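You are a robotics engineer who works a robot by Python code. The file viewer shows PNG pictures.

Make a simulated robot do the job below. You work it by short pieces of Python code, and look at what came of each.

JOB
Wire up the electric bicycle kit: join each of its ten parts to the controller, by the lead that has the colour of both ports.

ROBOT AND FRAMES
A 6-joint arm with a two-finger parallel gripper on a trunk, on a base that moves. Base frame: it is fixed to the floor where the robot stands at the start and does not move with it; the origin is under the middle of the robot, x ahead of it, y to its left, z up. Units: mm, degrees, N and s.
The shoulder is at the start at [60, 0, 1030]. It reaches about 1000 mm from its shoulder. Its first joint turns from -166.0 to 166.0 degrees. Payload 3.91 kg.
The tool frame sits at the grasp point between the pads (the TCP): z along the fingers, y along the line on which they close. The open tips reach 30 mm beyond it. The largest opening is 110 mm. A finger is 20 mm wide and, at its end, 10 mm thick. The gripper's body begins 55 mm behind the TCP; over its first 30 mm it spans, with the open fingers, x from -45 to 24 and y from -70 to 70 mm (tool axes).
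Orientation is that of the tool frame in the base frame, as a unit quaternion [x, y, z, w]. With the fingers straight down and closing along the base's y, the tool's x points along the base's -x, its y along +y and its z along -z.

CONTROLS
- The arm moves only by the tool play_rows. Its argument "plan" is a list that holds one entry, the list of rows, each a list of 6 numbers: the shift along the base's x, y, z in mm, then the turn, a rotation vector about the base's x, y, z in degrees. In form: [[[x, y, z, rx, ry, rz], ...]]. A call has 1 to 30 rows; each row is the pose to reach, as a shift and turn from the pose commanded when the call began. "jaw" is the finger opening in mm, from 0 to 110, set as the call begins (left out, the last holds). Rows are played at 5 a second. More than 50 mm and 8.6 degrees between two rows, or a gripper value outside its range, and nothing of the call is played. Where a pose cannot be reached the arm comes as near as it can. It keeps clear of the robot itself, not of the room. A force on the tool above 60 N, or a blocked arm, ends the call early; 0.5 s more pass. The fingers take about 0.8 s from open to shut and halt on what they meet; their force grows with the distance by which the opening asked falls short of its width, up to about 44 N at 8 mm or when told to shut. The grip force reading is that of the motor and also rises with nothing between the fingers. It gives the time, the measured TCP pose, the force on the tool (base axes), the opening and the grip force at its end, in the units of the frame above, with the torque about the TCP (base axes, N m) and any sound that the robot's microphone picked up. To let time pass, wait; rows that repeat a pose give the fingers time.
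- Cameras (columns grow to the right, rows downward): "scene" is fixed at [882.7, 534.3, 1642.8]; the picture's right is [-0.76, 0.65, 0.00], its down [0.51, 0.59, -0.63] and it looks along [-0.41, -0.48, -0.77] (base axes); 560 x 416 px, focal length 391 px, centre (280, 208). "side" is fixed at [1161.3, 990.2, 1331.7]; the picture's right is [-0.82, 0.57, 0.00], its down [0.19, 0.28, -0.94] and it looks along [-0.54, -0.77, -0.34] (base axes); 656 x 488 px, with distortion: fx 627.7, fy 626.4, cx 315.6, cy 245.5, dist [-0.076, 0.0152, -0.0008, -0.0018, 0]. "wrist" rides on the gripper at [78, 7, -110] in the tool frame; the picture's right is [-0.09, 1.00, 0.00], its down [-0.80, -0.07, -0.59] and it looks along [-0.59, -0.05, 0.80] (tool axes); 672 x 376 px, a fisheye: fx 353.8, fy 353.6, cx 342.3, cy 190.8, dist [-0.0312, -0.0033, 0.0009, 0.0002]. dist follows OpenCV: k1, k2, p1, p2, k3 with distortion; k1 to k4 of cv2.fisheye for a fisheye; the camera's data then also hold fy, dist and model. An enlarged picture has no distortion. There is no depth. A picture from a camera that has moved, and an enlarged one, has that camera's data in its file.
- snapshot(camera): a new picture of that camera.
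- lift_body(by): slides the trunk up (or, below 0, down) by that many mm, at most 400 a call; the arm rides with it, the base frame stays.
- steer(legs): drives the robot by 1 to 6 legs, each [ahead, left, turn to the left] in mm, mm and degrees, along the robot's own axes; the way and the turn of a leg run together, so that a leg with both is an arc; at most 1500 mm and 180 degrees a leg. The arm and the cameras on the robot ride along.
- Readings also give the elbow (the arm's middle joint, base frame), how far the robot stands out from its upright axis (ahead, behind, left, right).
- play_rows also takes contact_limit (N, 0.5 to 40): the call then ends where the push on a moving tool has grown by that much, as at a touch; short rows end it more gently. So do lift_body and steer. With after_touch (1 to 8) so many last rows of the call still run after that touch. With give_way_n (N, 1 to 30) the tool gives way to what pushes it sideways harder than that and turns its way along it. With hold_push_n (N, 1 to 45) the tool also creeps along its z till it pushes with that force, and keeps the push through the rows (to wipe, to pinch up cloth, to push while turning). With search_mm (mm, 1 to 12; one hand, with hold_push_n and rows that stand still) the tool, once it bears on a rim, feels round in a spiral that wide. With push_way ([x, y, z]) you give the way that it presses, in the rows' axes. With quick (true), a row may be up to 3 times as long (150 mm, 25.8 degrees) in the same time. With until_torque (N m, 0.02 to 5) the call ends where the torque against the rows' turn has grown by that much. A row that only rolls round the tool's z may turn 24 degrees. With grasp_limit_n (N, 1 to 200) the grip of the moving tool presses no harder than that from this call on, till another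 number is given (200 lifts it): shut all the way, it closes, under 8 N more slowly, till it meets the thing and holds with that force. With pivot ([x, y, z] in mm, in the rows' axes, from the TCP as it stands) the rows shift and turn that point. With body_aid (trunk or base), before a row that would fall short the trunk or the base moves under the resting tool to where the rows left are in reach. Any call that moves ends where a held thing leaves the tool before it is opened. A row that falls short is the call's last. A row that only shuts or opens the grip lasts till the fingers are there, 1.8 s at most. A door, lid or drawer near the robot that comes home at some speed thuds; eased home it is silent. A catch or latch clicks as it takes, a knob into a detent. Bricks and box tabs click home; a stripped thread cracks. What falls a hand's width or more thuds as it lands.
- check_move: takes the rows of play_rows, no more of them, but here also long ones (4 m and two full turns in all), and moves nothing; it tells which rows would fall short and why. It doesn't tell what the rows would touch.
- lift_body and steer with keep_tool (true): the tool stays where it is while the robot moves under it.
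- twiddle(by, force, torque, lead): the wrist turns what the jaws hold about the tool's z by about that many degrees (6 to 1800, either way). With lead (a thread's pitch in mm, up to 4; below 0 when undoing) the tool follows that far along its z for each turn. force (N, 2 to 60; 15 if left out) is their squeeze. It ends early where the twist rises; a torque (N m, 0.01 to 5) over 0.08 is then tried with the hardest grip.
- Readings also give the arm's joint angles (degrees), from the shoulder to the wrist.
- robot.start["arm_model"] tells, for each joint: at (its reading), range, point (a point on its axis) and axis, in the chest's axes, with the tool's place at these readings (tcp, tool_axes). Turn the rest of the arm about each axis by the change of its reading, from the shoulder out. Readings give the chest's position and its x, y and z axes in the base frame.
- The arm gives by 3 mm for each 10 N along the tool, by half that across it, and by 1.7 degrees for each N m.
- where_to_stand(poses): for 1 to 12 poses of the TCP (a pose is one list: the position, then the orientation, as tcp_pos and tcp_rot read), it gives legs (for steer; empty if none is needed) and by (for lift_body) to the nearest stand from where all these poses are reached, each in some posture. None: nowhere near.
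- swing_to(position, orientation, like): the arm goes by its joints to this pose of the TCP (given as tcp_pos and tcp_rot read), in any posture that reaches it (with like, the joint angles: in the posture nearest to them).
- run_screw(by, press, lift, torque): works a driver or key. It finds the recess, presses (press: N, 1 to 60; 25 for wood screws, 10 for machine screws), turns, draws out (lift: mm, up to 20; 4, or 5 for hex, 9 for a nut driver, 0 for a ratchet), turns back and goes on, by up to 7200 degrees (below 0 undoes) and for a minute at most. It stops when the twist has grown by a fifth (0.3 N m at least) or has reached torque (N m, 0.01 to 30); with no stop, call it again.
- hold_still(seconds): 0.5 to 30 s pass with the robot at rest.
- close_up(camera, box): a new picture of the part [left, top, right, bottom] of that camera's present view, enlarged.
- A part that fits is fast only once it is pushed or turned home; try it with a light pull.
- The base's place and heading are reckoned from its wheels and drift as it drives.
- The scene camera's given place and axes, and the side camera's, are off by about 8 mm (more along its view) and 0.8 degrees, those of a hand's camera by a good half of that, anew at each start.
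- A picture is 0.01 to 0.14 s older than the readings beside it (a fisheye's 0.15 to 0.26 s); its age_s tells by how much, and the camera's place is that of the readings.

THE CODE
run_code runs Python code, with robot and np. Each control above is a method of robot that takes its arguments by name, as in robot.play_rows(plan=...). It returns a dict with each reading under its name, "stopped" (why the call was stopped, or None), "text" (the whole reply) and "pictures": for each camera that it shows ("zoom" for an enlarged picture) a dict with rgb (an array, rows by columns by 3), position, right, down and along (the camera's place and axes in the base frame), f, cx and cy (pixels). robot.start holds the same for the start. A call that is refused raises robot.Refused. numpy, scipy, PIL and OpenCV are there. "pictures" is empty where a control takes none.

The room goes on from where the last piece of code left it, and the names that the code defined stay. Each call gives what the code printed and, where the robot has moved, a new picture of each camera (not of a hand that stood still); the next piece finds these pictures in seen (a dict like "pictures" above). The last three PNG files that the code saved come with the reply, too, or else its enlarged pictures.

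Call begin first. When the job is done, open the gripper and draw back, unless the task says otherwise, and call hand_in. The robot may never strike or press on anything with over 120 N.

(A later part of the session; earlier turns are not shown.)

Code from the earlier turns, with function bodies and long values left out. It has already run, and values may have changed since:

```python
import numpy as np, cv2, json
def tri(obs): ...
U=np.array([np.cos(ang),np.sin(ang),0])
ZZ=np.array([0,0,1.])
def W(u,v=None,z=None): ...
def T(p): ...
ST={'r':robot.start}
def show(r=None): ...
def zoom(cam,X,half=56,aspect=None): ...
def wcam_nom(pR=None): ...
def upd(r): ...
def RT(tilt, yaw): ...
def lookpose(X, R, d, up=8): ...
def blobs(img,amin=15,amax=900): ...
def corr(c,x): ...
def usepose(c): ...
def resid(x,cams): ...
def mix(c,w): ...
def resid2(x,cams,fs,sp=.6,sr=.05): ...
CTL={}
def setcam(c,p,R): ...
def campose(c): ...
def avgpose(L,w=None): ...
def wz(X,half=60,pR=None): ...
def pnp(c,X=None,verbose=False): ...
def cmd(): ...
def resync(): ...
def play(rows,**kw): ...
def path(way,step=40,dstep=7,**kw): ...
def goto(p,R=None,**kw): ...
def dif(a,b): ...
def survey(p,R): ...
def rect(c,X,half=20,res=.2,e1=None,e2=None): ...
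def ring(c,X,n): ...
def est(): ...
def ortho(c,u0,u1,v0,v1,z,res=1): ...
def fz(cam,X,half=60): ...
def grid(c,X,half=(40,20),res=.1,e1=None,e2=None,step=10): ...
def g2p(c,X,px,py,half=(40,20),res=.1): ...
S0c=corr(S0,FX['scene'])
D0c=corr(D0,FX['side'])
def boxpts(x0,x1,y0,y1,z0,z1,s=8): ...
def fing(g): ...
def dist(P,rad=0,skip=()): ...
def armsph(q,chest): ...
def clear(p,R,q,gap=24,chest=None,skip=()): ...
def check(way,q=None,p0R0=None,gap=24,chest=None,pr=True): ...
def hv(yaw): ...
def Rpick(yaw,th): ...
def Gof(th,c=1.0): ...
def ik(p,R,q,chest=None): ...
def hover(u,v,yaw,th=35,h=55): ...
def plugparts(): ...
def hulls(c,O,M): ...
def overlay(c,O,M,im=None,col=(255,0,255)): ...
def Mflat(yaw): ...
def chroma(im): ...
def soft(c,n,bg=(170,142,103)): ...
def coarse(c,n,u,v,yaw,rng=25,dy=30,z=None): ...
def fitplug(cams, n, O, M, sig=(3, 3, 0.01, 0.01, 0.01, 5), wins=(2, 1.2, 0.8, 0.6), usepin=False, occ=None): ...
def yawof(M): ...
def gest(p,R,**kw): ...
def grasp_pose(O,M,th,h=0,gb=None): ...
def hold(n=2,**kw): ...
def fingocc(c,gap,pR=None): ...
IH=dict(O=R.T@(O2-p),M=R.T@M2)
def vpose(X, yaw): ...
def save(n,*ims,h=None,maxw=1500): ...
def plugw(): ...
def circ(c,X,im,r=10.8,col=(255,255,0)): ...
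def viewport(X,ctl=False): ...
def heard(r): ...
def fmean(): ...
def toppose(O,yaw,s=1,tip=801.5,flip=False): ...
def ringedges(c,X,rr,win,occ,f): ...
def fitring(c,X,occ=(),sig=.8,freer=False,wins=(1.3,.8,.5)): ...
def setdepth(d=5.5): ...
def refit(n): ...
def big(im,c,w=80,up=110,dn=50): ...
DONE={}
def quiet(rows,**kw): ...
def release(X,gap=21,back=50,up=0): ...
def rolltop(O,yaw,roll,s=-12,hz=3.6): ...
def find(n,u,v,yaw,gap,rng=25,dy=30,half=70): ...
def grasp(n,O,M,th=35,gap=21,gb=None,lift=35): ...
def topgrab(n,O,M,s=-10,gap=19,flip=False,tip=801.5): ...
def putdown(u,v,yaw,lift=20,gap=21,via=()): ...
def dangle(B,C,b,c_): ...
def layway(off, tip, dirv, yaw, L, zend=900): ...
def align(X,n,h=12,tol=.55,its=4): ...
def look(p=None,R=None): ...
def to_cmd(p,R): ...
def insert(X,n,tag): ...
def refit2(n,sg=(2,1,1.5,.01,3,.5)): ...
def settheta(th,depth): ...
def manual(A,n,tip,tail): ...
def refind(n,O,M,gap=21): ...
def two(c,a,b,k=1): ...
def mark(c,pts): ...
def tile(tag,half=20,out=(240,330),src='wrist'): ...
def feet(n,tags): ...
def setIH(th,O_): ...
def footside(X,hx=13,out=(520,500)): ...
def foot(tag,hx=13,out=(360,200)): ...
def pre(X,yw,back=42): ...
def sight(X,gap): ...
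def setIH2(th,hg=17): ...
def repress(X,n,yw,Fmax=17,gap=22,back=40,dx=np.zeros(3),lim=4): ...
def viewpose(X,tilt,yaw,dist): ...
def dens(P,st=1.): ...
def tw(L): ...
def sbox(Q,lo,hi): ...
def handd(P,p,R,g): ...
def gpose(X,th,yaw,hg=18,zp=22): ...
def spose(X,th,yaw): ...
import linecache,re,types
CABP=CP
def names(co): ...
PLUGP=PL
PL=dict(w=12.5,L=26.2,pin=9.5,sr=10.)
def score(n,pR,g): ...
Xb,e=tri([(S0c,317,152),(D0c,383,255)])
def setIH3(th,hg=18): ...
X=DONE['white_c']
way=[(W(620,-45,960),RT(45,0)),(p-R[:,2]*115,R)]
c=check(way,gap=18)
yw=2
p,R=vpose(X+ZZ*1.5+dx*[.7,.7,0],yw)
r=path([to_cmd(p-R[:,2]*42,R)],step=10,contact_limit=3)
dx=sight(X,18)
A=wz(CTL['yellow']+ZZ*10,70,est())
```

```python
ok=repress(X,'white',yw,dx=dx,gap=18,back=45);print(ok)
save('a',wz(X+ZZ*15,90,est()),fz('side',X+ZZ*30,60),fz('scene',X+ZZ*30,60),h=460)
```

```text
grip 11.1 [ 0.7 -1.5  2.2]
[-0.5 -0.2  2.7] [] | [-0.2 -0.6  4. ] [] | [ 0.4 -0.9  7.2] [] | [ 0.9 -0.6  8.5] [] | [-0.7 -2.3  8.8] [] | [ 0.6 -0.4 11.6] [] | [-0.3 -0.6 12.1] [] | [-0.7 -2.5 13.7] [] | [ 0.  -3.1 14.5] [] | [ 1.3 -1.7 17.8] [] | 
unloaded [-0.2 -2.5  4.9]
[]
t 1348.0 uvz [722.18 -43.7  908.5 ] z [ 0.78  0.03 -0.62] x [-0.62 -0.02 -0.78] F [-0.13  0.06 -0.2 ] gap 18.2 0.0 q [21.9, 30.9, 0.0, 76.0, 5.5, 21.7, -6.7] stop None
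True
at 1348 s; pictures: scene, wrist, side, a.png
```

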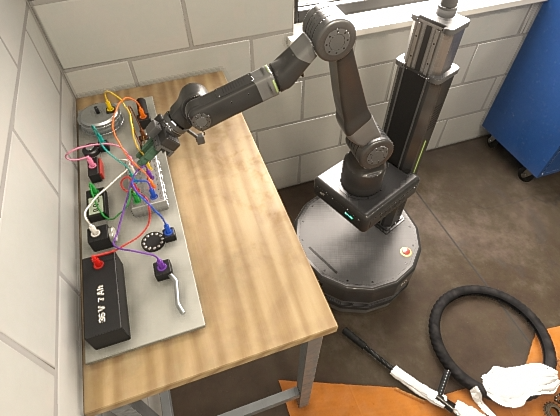

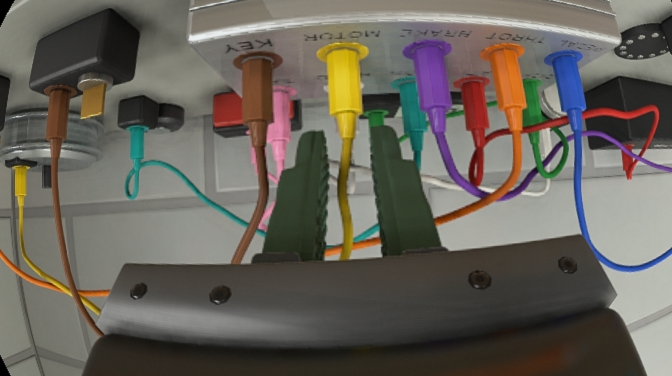

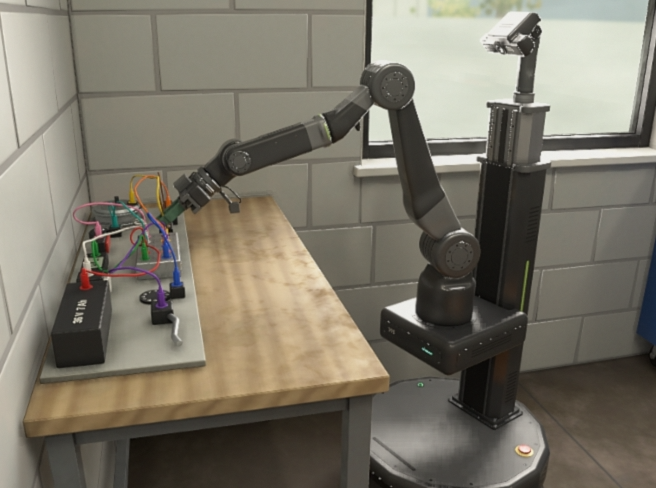

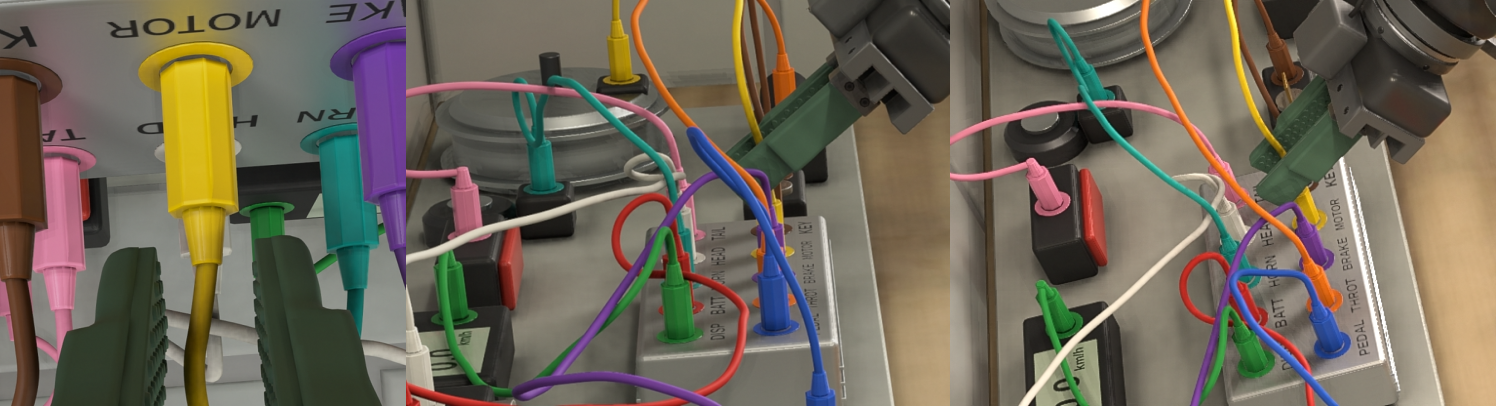

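```python
def backoff(d):
    p0,R0=cmd();r=path([(p0-R0[:,2]*d,R0)],step=10,contact_limit=4);upd(robot.hold_still(seconds=.5));look();return not r['stopped']
def lineup(tag,th,yw,far,gap=18,near=42,via=(),ref=None):
    X=DONE[tag];setIH3(th);p,R=vpose(X+ZZ*1.5,yw);way=[*via,to_cmd(p-R[:,2]*far,R)]
    c=check(way,gap=gap)
    if c['err']>1 or c['mar']<4 or c['st']>20: print('not ok');return None
    r=path(way,step=15,dstep=5,jaw=gap,contact_limit=5)
    if r['stopped']: return None
    upd(robot.hold_still(seconds=.5));look()
    r=path([to_cmd(p-R[:,2]*near,R)],step=10,contact_limit=3)
    if r['stopped']: return None
    dx=sight(X,gap)
    if ref:
        A=wz(CTL[ref]+ZZ*10,70,est());dx=fitring(A,CTL[ref],hulls(A,CTL[ref]+ZZ*.5,R@IH['M']))
    return dx
assert backoff(68)
dx=lineup('yellow_c',45,2,65)
if dx is not None and np.abs(dx).max()<2:
    ok=repress(DONE['yellow_c'],'yellow',2,dx=dx,gap=18,back=62);print(ok)
    if ok: dx=lineup('pink_c',51,2,110,ref='brown')
```

```text
chk err 0.0 margin 71 step 3 min|q6| 25 [(1.3, 'purp1'), (68.1, 'brownarch'), (102.6, 'purp1')] qend [22. 24.  0. 79.  4. 32. -5.]
t 1355.5 uvz [686.09 -43.86 915.9 ] z [ 0.71  0.03 -0.71] x [-0.71 -0.02 -0.71] F [-0.05  0.41  0.3 ] gap 18.2 0.1 q [21.9, 26.9, 0.0, 77.9, 4.0, 30.3, -5.2] stop None
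ring shift [ 0.03 -0.23 -0.14] bias [-0.06 -0.    0.  ] n 81 med 0.22
grip 11.4 [-0.2 -0.7 -1.5]
[ 0.8 -0.2  0. ] [] | [ 2.1 -1.5  3.4] [] | [ 2.1 -1.5  4. ] [] | [-0.4 -0.8  7.4] [] | [ 1.4 -1.6  7.6] [] | [ 0.3 -1.4 10.6] [] | [ 1.9 -0.8 11.8] [] | [-0.1  0.5 13. ] [] | [ 0.5 -0.2 15.8] [] | 
unloaded [-0.5 -0.1  5.3]
[]
t 1378.9 uvz [671.91 -43.79 928.1 ] z [ 0.71  0.02 -0.7 ] x [-0.7  -0.02 -0.71] F [-0.08 -0.89 -0.5 ] gap 18.2 0.1 q [21.9, 24.6, 0.0, 79.4, 3.8, 30.7, -5.1] stop None
True
chk err 0.0 margin 73 step 4 min|q6| 29 [(-0.6, 'purp1'), (68.8, 'brownarch'), (103.7, 'purp1')] qend [ 27.  23.   0.  78.  12.  29. -16.]
t 1386.2 uvz [725.41 -80.52 910.5 ] z [ 0.78  0.03 -0.63] x [-0.63 -0.02 -0.78] F [ 0.69  0.16 -0.8 ] gap 18.2 0.0 q [26.0, 31.6, 0.0, 72.7, 12.5, 25.3, -15.7] stop None
ring shift [-2.84 -1.39  1.32] bias [-2.18  0.    0.  ] n 52 med 1.03
ring shift [ 0.71 -1.08 -0.07] bias [ 0.26 -0.   -0.  ] n 81 med 0.58
at 1386 s; pictures: scene, wrist, side, a.png
```

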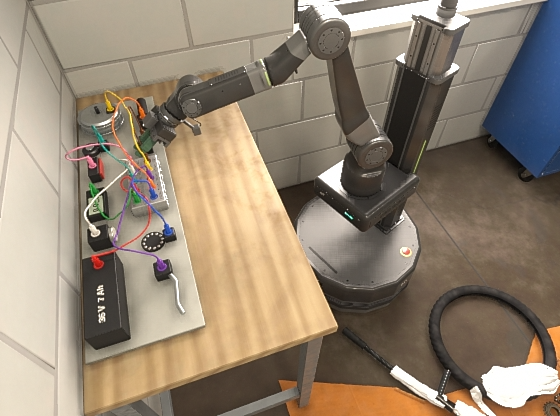

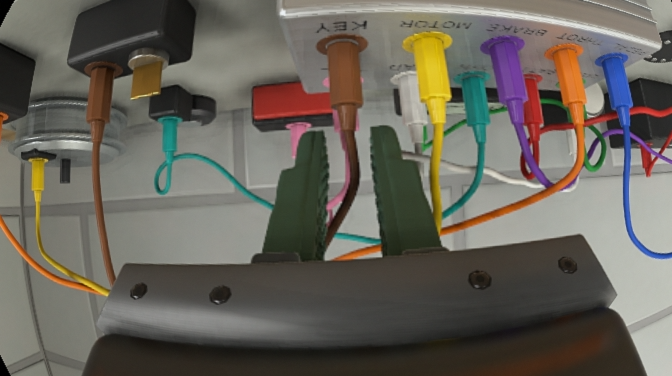

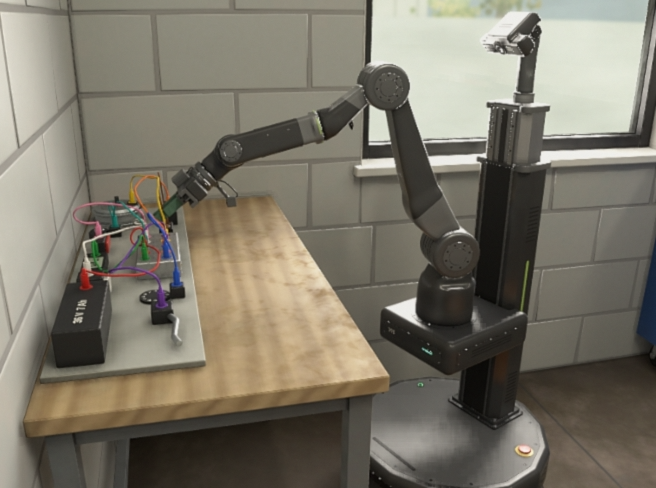

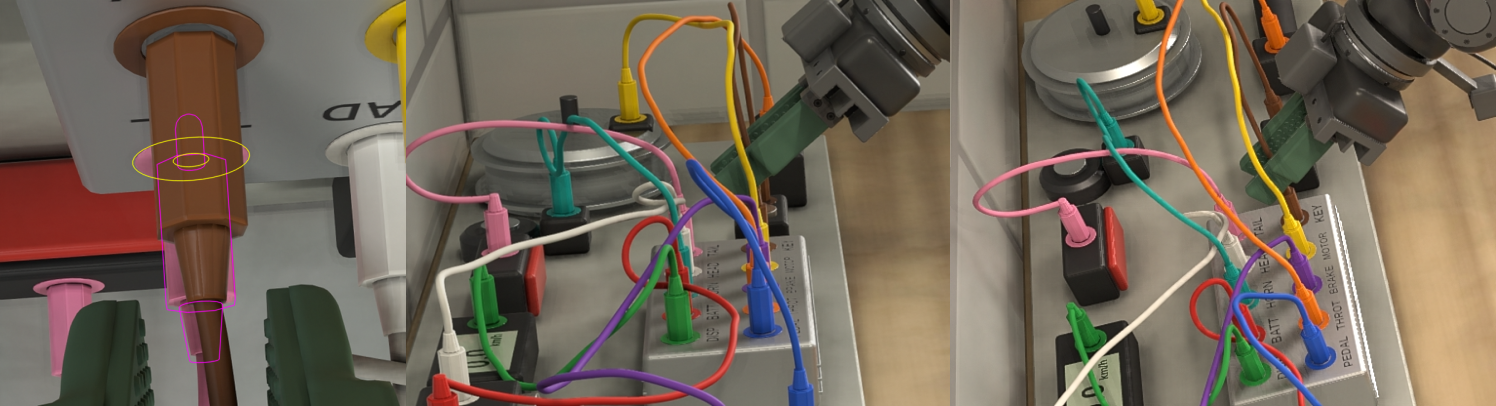

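```python
ok=repress(DONE['pink_c'],'pink',2,dx=dx*.8,gap=18,back=108);print(ok)
if ok:
    dx=lineup('brown_c',45,2,65)
    if dx is not None and np.abs(dx).max()<2:
        ok=repress(DONE['brown_c'],'brown',2,dx=dx,gap=18,back=62);print(ok)
        if ok: dx=lineup('teal_c',54,-3,110,ref='purple',near=80)
```

```text
grip 11.0 [ 0.1  1.9 -0.7]
[0.  2.9 3. ] [] | [0.9 3.  4.2] [] | [0.9 3.3 5.4] [] | [0.3 2.8 6.6] [] | [-0.   2.6  9. ] [] | [ 0.7  2.9 10.3] [] | [ 1.6  2.7 11.4] [] | [ 1.3  2.8 14.3] [] | [ 2.1  2.9 15.5] [] | 
unloaded [-0.3  2.4  5.1]
[]
t 1410.9 uvz [673.72 -83.3  949.2 ] z [ 0.78  0.03 -0.63] x [-0.63 -0.02 -0.78] F [-0.02 -0.22 -0.6 ] gap 18.4 0.2 q [27.0, 23.7, 0.0, 77.9, 13.2, 28.2, -16.7] stop None
True
chk err 0.0 margin 74 step 3 min|q6| 28 [(-0.6, 'purp1'), (67.3, 'brownarch'), (103.1, 'purp1')] qend [ 26.  25.   0.  77.   9.  33. -12.]
t 1414.5 uvz [685.81 -79.9  915.1 ] z [ 0.71  0.03 -0.71] x [-0.71 -0.03 -0.71] F [ 0.24  0.2  -0.1 ] gap 18.4 0.2 q [26.3, 27.7, 0.0, 75.8, 9.8, 32.0, -13.6] stop None
ring shift [ 0.07  1.09 -0.15] bias [ 0.35 -0.   -0.  ] n 84 med 0.51
grip 11.1 [ 0.6 -0.3  0.2]
[-0.3 -2.3  2.6] [] | [-0.5 -0.2  4.1] [] | [-0.8 -2.3  5.2] [] | [-0.9 -2.2  6.7] [] | [-1.3 -2.8  9.4] [] | [-0.9 -1.5  9.7] [] | [-0.1 -0.5 12. ] [] | [-1.1 -1.6 13.6] [] | [ 0.9  0.  14.7] [] | [ 1.   0.6 19.5] [] | 
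unloaded [-1.2 -1.8  5. ]
[]
t 1438.7 uvz [670.75 -80.91 926.3 ] z [ 0.71  0.02 -0.71] x [-0.71 -0.03 -0.71] F [ 0.09  0.04 -0.5 ] gap 18.1 0.0 q [26.4, 25.4, 0.0, 77.3, 9.3, 33.0, -13.2] stop None
True
chk err 0.0 margin 63 step 13 min|q6| 17 [(1.2, 'purp1'), (69.2, 'brownarch'), (102.0, 'purp1')] qend [ 15.  22.   0.  89. -26.  17.  31.]
t 1445.3 uvz [692.31  -1.55 930.5 ] z [ 0.81 -0.04 -0.59] x [-0.59  0.03 -0.81] F [0.6  0.12 0.7 ] gap 18.1 0.1 q [16.0, 25.7, 0.0, 86.7, -25.7, 15.1, 29.8] stop None
ring shift [ 0.05 -0.47  0.55] bias [1.57 0.   0.  ] n 37 med 0.54
ring shift [ 0.3  -0.01  0.64] bias [-0.35 -0.    0.  ] n 60 med 0.51
at 1445 s; pictures: scene, wrist, side, a.png
```

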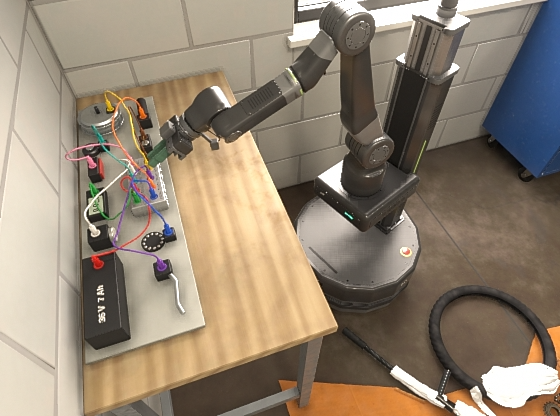

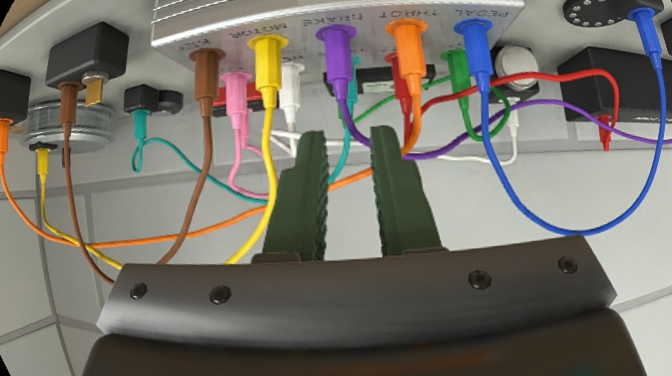

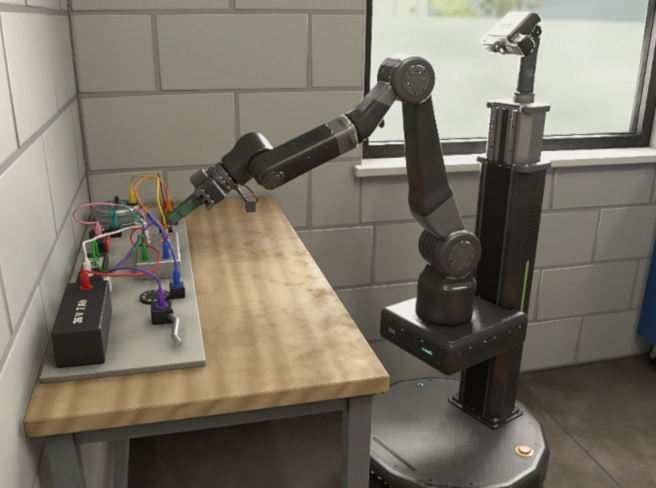

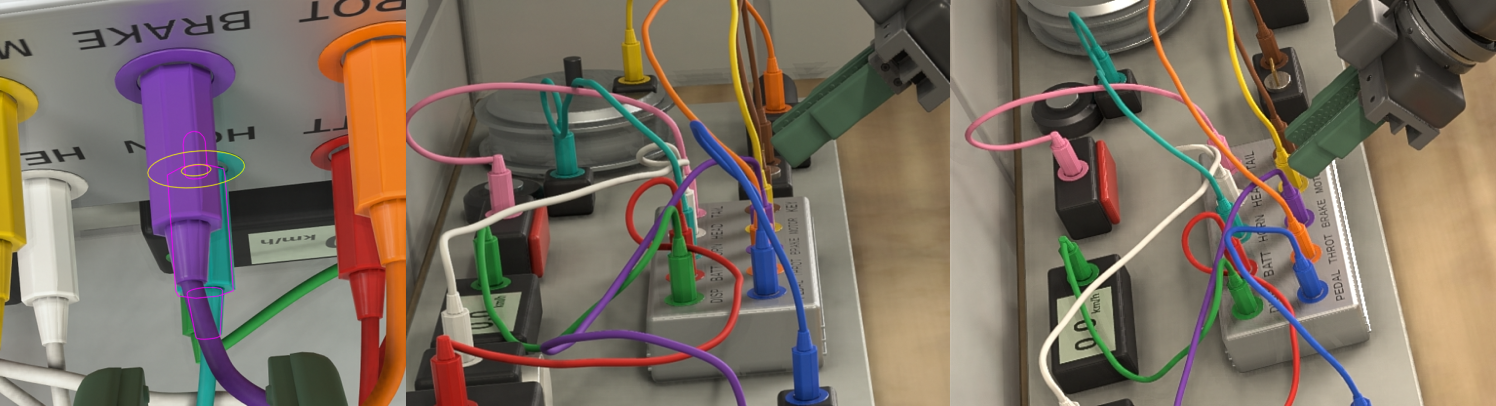

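```python
X=DONE['teal_c'];yw=-3;p,R=vpose(X+ZZ*1.0+dx*[1,1,0],yw)
r=path([to_cmd(p-R[:,2]*32,R)],step=6,contact_limit=3);print(r['stopped']);d1=sight(X,18)
A=wz(CTL['purple']+ZZ*10,70,est());dx=fitring(A,CTL['purple'],hulls(A,CTL['purple']+ZZ*.5,R@IH['M']))
```

```text
STOPPED stopped in row 8: the force on the tool changed by as much as was asked; the commanded pose now lies on the row's line, as far along as the tool got
stopped in row 8: the force on the tool changed by as much as was asked; the commanded pose now lies on the row's line, as far along as the tool got
t 1448.7 uvz [729.77  -3.   904.5 ] z [ 0.81 -0.05 -0.59] x [-0.59  0.02 -0.81] F [-2.07 -0.48  1.4 ] gap 18.1 0.1 q [16.6, 31.9, 0.0, 82.7, -28.4, 13.2, 32.0] stop None
ring shift [-0.74 -0.4   0.54] bias [3.08 0.   0.  ] n 34 med 0.52
ring shift [0.33 0.18 0.41] bias [-0.03 -0.    0.  ] n 59 med 0.53
at 1449 s; pictures: scene, wrist, side, a.png
```

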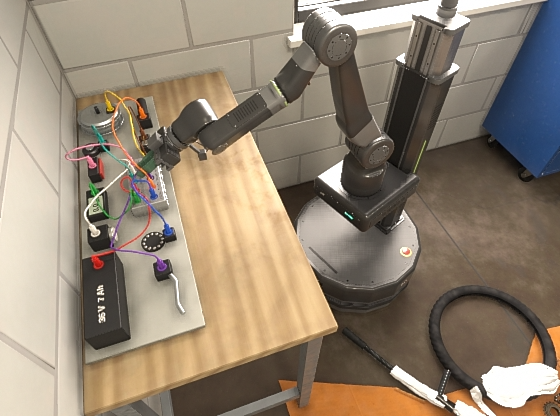

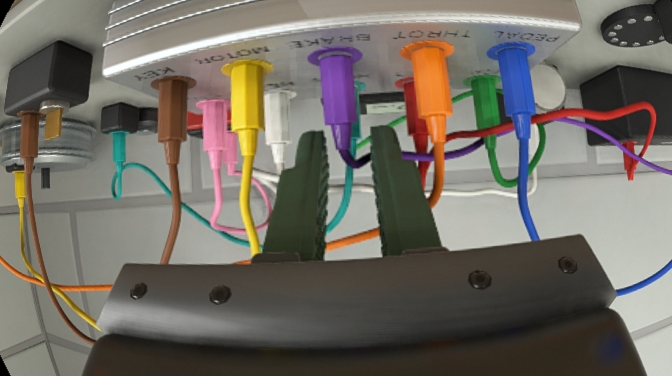

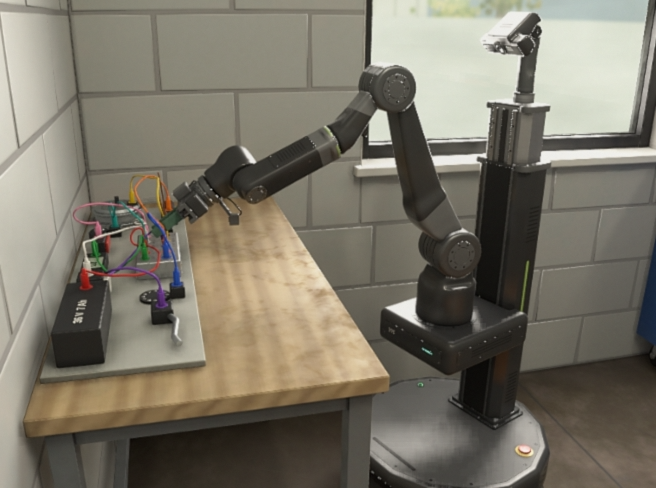

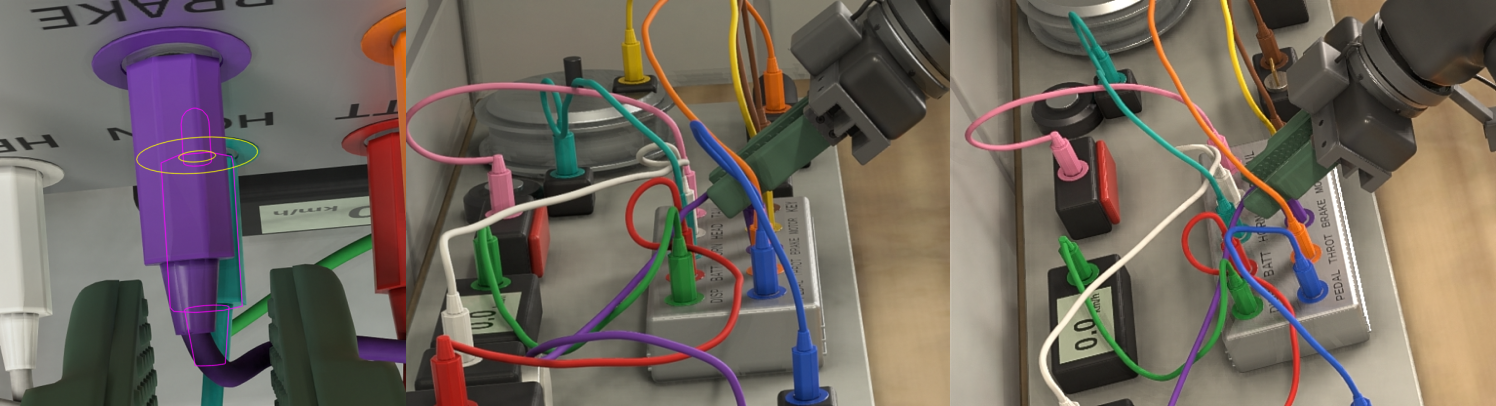

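```python
print(backoff(50));show()
feet('b',['purple_c','orange_c','yellow_c','brown_c'])
save('a',wz(CTL['purple']+ZZ*30,110,est()),fz('side',X+ZZ*30,60),fz('scene',X+ZZ*30,60),h=460)
setIH3(54);yw=0;p,R=vpose(X+ZZ*1.0,yw)
for s,h in ((75,12),(62,6),(50,4),(40,3),(30,2),(20,1),(10,0),(0,0)):
    print(s,h,score('teal',(p-U*s+ZZ*h,R),20),clear(p-U*s+ZZ*h,R,np.array(ST['r']['joint angles']),20,skip=('purp1',))[0])
```

```text
True
t 1451.7 uvz [689.23  -1.89 933.  ] z [ 0.81 -0.05 -0.59] x [-0.59  0.02 -0.81] F [ 0.34  0.24 -0.2 ] gap 18.1 0.0 q [15.8, 25.3, 0.0, 87.0, -26.6, 15.6, 30.4] stop None
75 12 (np.float64(0.0), np.float64(16.999553449699018), {}) (12.6, 'plug_purple_c')
62 6 (np.float64(0.0), np.float64(5.649894900700284), {}) (3.3, 'plug_purple_c')
50 4 (np.float64(0.0), np.float64(3.323205551900534), {}) (3.3, 'plug_purple_c')
40 3 (np.float64(0.0), np.float64(3.323205551900543), {}) (1.3, 'plug_yellow_c')
30 2 (np.float64(0.0), np.float64(2.364928079076625), {}) (0.3, 'plug_yellow_c')
20 1 (np.float64(0.0), np.float64(2.3697155548078257), {}) (-2.0, 'backcol')
10 0 (np.float64(0.0), np.float64(4.156763608794071), {}) (-12.0, 'backcol')
0 0 (np.float64(11.487104568579596), np.float64(7.657487309028372), {'purple': (-2, 19)}) (-12.4, 'backcol')
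at 1452 s; pictures: scene, wrist, side, b.png, a.png
```

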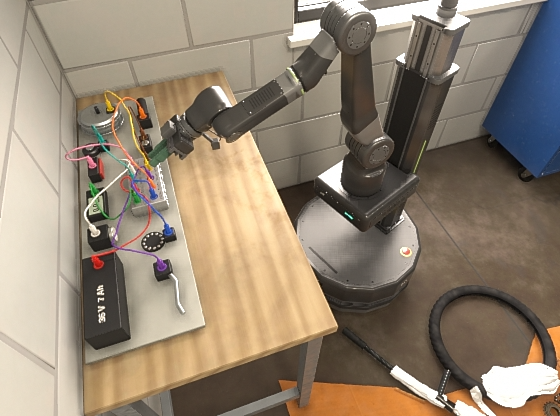

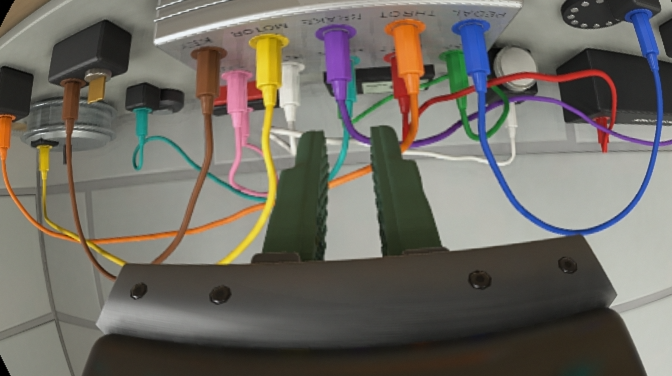

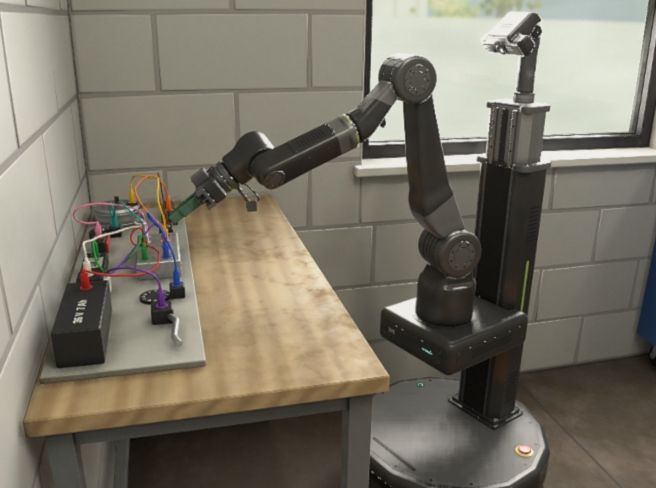

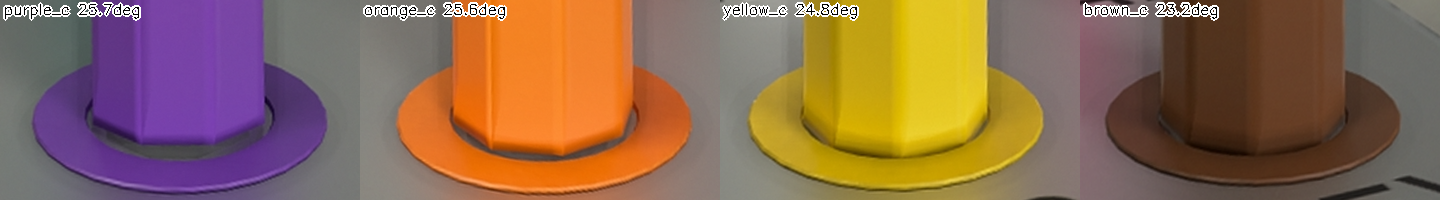

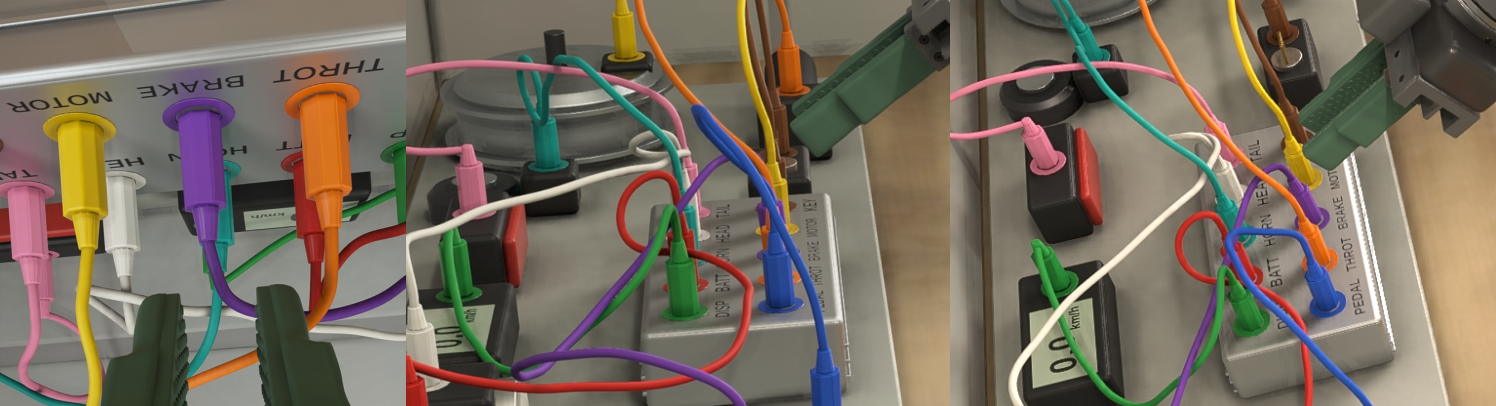

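```python
def lowin(tag,ref,th=54,yw=0,gap=18):
    X=DONE[tag];setIH3(th);p,R=vpose(X+ZZ*1.0,yw)
    r=path([to_cmd(p-U*85+ZZ*40,R),to_cmd(p-U*72+ZZ*17,R)],step=10,dstep=4,jaw=gap,contact_limit=4)
    if r['stopped']: return None
    upd(robot.hold_still(seconds=.5));look()
    A=wz(CTL[ref]+ZZ*10,70,est());dx=fitring(A,CTL[ref],hulls(A,CTL[ref]+ZZ*.5,R@IH['M'])+fingocc(A,gap))
    if np.abs(dx).max()>2: return None
    p=p+dx*[1,1,0];gest(p-U*68+ZZ*16,R);upd(robot.hold_still(seconds=.5));look();print('lat err',T(est()[0]-(p-U*68+ZZ*16)))
    r=path([to_cmd(p-U*s+ZZ*h,R) for s,h in ((50,12),(40,9),(30,7),(18,4))],step=5,contact_limit=3);print(r['stopped'])
    upd(robot.hold_still(seconds=.5));look();show()
    save('a',wz(X+ZZ*20,110,est()),fz('side',X+ZZ*30,55),fz('scene',X+ZZ*30,55),h=460);return p,R
pR=lowin('teal_c','purple')
```

```text
ring shift [ 0.5  -0.59  0.48] bias [ 1.01 -0.    0.  ] n 59 med 0.68
lat err [-0.76  0.88 -0.8 ]
None
t 1459.3 uvz [740.84  -8.04 888.2 ] z [ 0.81 -0.   -0.59] x [-0.59  0.   -0.81] F [-0.11 -0.26 -1.1 ] gap 18.1 0.1 q [17.5, 34.0, 0.0, 79.8, -14.1, 12.7, 16.0] stop None
at 1459 s; pictures: scene, wrist, side, a.png
```

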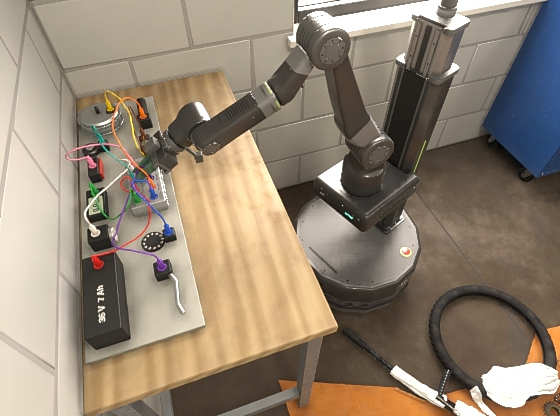

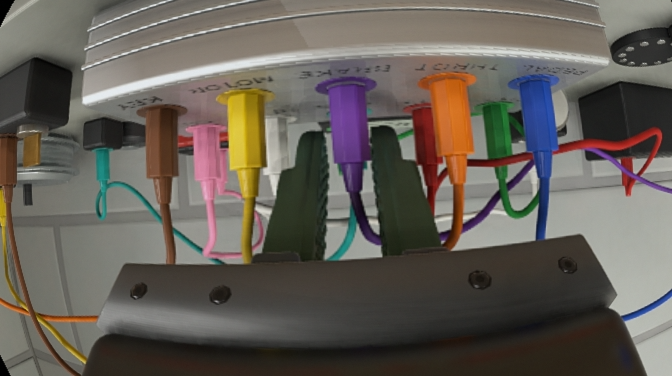

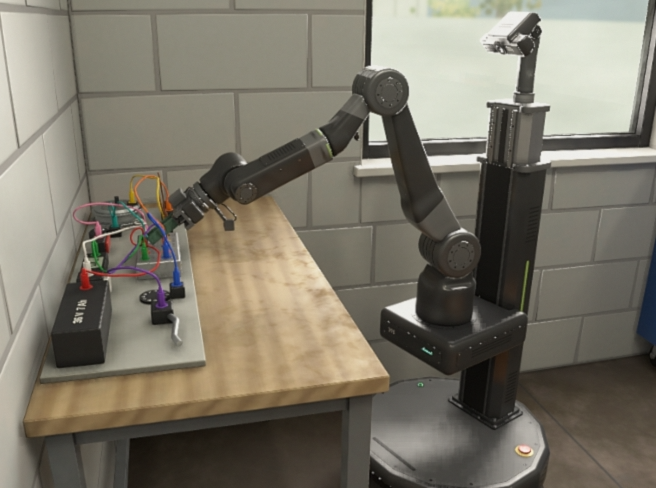

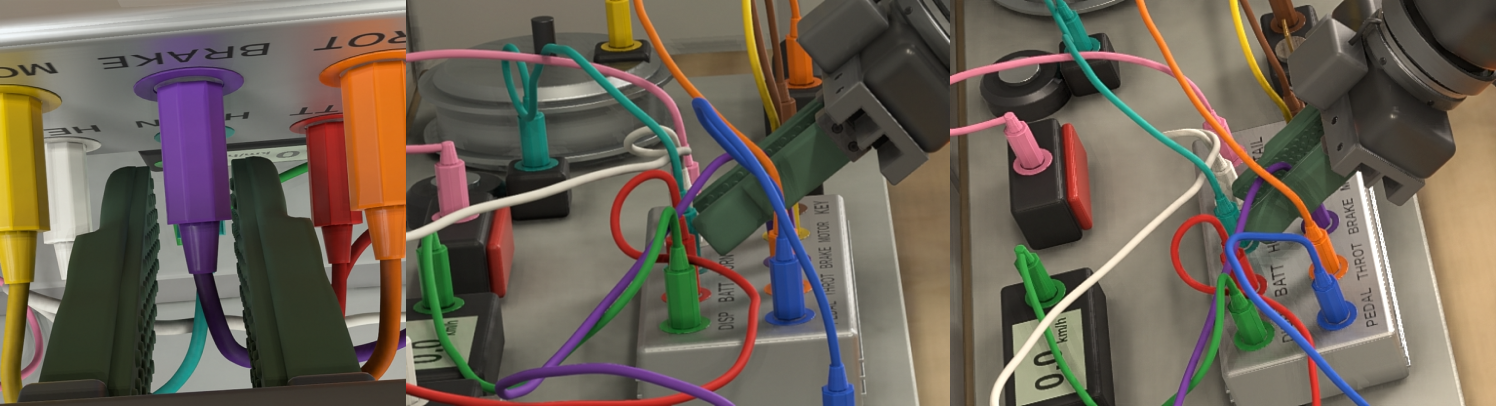

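```python
def pressnow(gap,Fmax=17):
    r=hold(5,jaw=0);F=fmean();print('grip',r['finger_gap'],F.round(1))
    if not 10<r['finger_gap']<12.4 or np.hypot(*F[:2])>12: hold(4,jaw=gap);return False
    for k in range(10):
        p0,R0=cmd();r=quiet([(p0-ZZ*1.2,R0)]*2);F=fmean();print(F.round(1),heard(r),end=' | ')
        if F[2]>Fmax-2 or np.hypot(*F[:2])>12: break
    print()
    for k in range(5):
        p0,R0=cmd();quiet([(p0+ZZ*max(.5,(F[2]-4)*.3),R0)]);F=fmean()
        if F[2]<5.5: break
    print('unloaded',F.round(1));hold(4,jaw=gap);return True
def lowpress(p,R,gap=18):
    r=path([to_cmd(p-U*9+ZZ*2,R),to_cmd(p,R)],step=4,contact_limit=4)
    if r['stopped']: show();return False
    pc,Rc=cmd();ok=pressnow(gap)
    r=path([(pc-U*s+ZZ*h,Rc) for s,h in ((9,1),(18,4),(30,7),(40,9),(50,12),(72,17),(85,40))],step=6,contact_limit=3);print(r['stopped'],heard(r))
    upd(robot.hold_still(seconds=.5));look();show();return ok and not r['stopped']
ok=lowpress(*pR);print(ok)
save('a',wz(X+ZZ*20,110,est()),fz('side',X+ZZ*30,55),fz('scene',X+ZZ*30,55),h=460)
```

```text
grip 11.0 [0.1 1.4 2.4]
[0.4 1.5 3. ] [] | [0.9 1.1 4. ] [] | [1.1 1.  8.2] [] | [-0.  -0.5  8.8] [] | [1.7 0.6 8.6] [] | [ 0.2 -0.8 10.7] [] | [ 1.7  0.9 12.3] [] | [ 1.3  0.4 14. ] [] | [ 2.  -0.2 17.6] [] | 
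unloaded [1.1 2.5 5. ]
None []
t 1481.8 uvz [672.17  -6.57 923.2 ] z [ 0.81  0.   -0.59] x [-0.59  0.   -0.81] F [ 0.32  0.02 -0.8 ] gap 18.5 0.1 q [16.9, 23.7, 0.0, 89.2, -14.8, 13.3, 17.1] stop None
True
at 1482 s; pictures: scene, wrist, side, a.png
```

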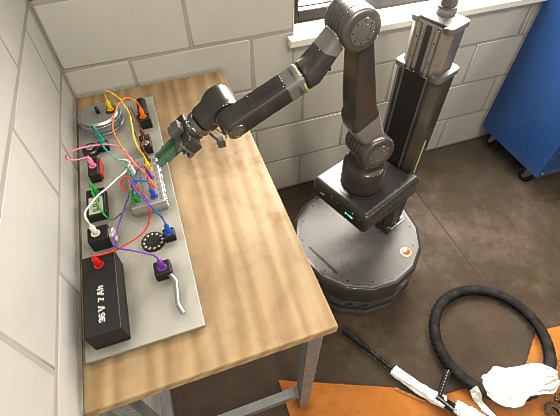

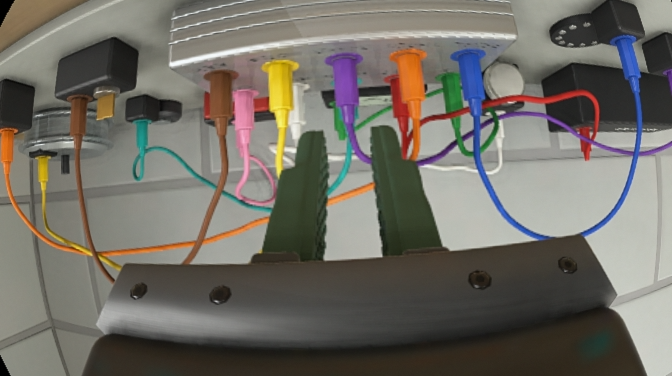

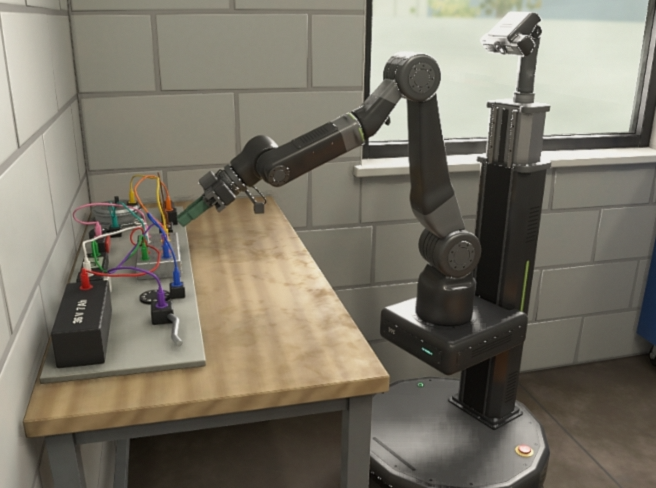

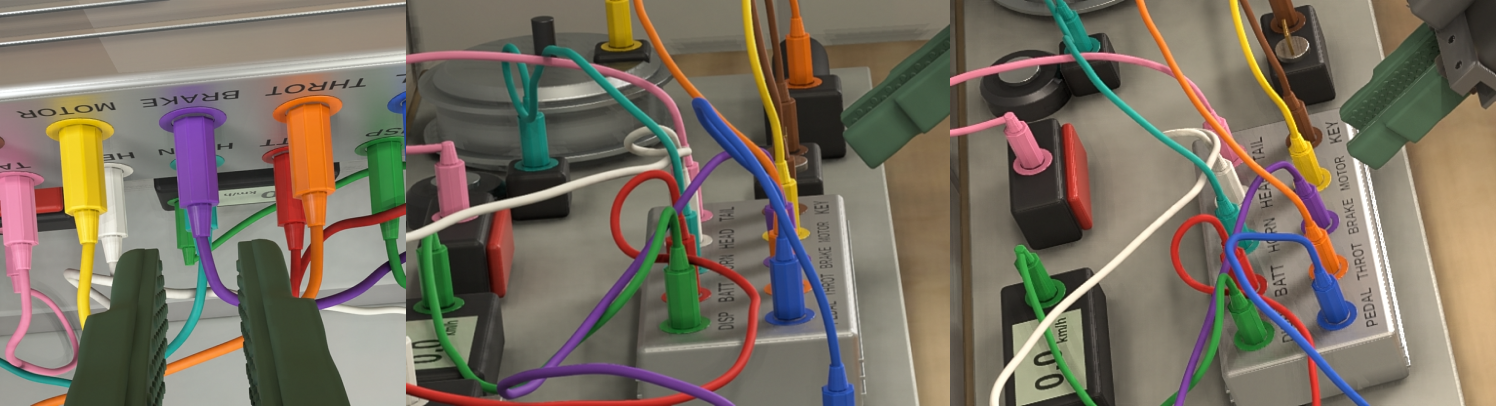

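```python
X=DONE['red_c'];setIH3(52);p,R=vpose(X+ZZ,0)
c=check([to_cmd(p-U*85+ZZ*40,R),to_cmd(p-U*72+ZZ*17,R),to_cmd(p,R)],gap=18)
if c['err']<1 and c['st']<20: pR=lowin('red_c','orange',th=52,gap=17.5)
```

```text
chk err 0.0 margin 62 step 8 min|q6| 13 [(-19.8, 'purp1'), (-14.4, 'purp1'), (4.9, 'purp1')] qend [ 14.  37.   0.  77. -22.  16.  26.]
ring shift [ 0.34 -0.21  0.73] bias [ 0.17 -0.    0.  ] n 59 med 0.47
lat err [ 0.25  0.76 -0.41]
None
t 1489.9 uvz [739.31  28.27 888.3 ] z [ 0.79 -0.   -0.61] x [-0.61  0.   -0.79] F [ 0.23 -0.88  0.9 ] gap 18.5 0.0 q [13.9, 34.0, 0.0, 80.3, -23.2, 15.0, 27.1] stop None
at 1490 s; pictures: scene, wrist, side, a.png
```

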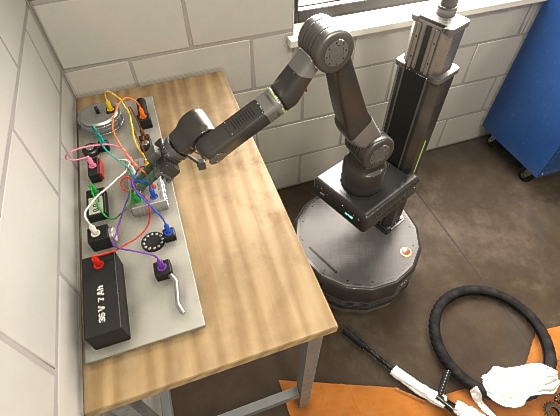

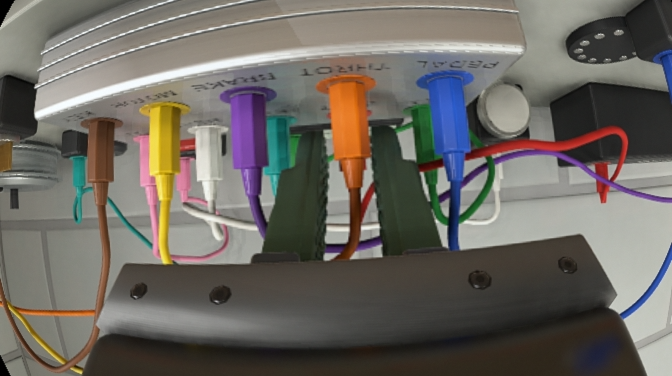

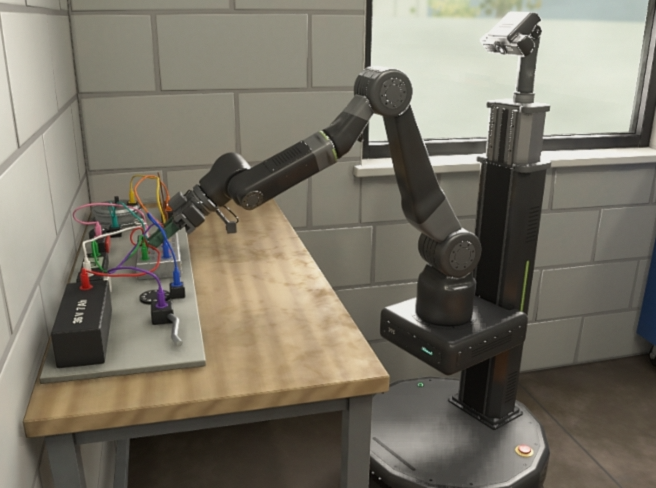

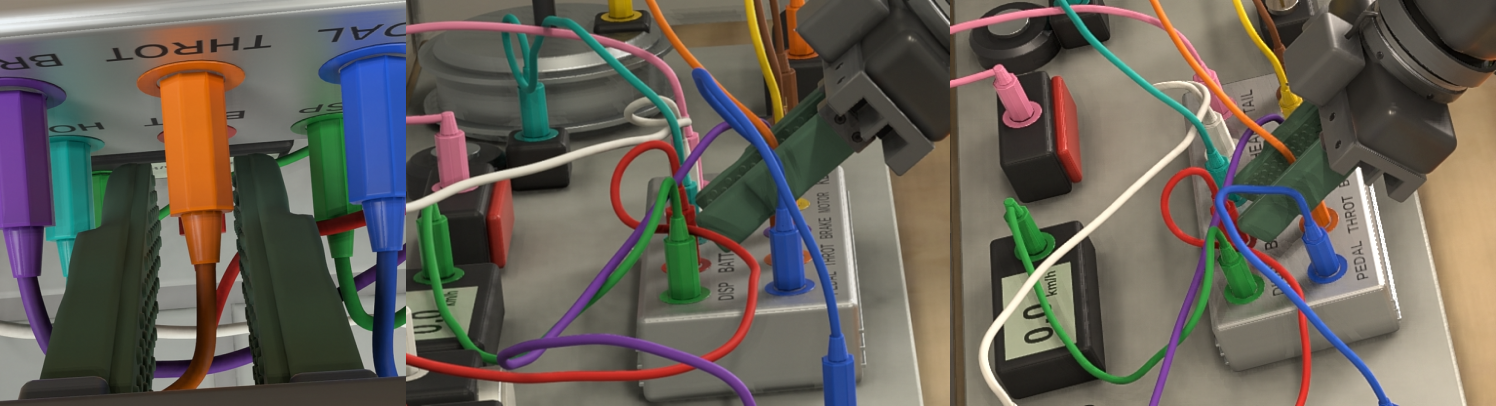

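```python
ok=lowpress(*pR,gap=18);print(ok)
save('a',wz(X+ZZ*20,110,est()),fz('side',X+ZZ*30,55),fz('scene',X+ZZ*30,55),h=460)
```

```text
grip 11.1 [ 0.2 -0.8  0.5]
[ 0.5 -1.2  3.4] [] | [-0.7  1.5  4.2] [] | [1.2 0.3 7.9] [] | [0.6 0.7 6.9] [] | [ 0.3 -0.6  8.6] [] | [-0.7 -1.3 10.2] [] | [ 0.5 -1.  11.7] [] | [-0.4 -1.5 12.8] [] | [ 0.2 -0.9 14.6] [] | [-2.8 -0.6 16.3] [] | 
unloaded [-0.4 -0.5  3.8]
None []
t 1514.7 uvz [673.54  28.6  924.5 ] z [ 0.79 -0.   -0.61] x [-0.61  0.   -0.79] F [-0.28  1.28 -0.8 ] gap 18.0 0.0 q [12.8, 23.9, 0.0, 89.4, -24.9, 16.1, 29.3] stop None
True
at 1515 s; pictures: scene, wrist, side, a.png
```

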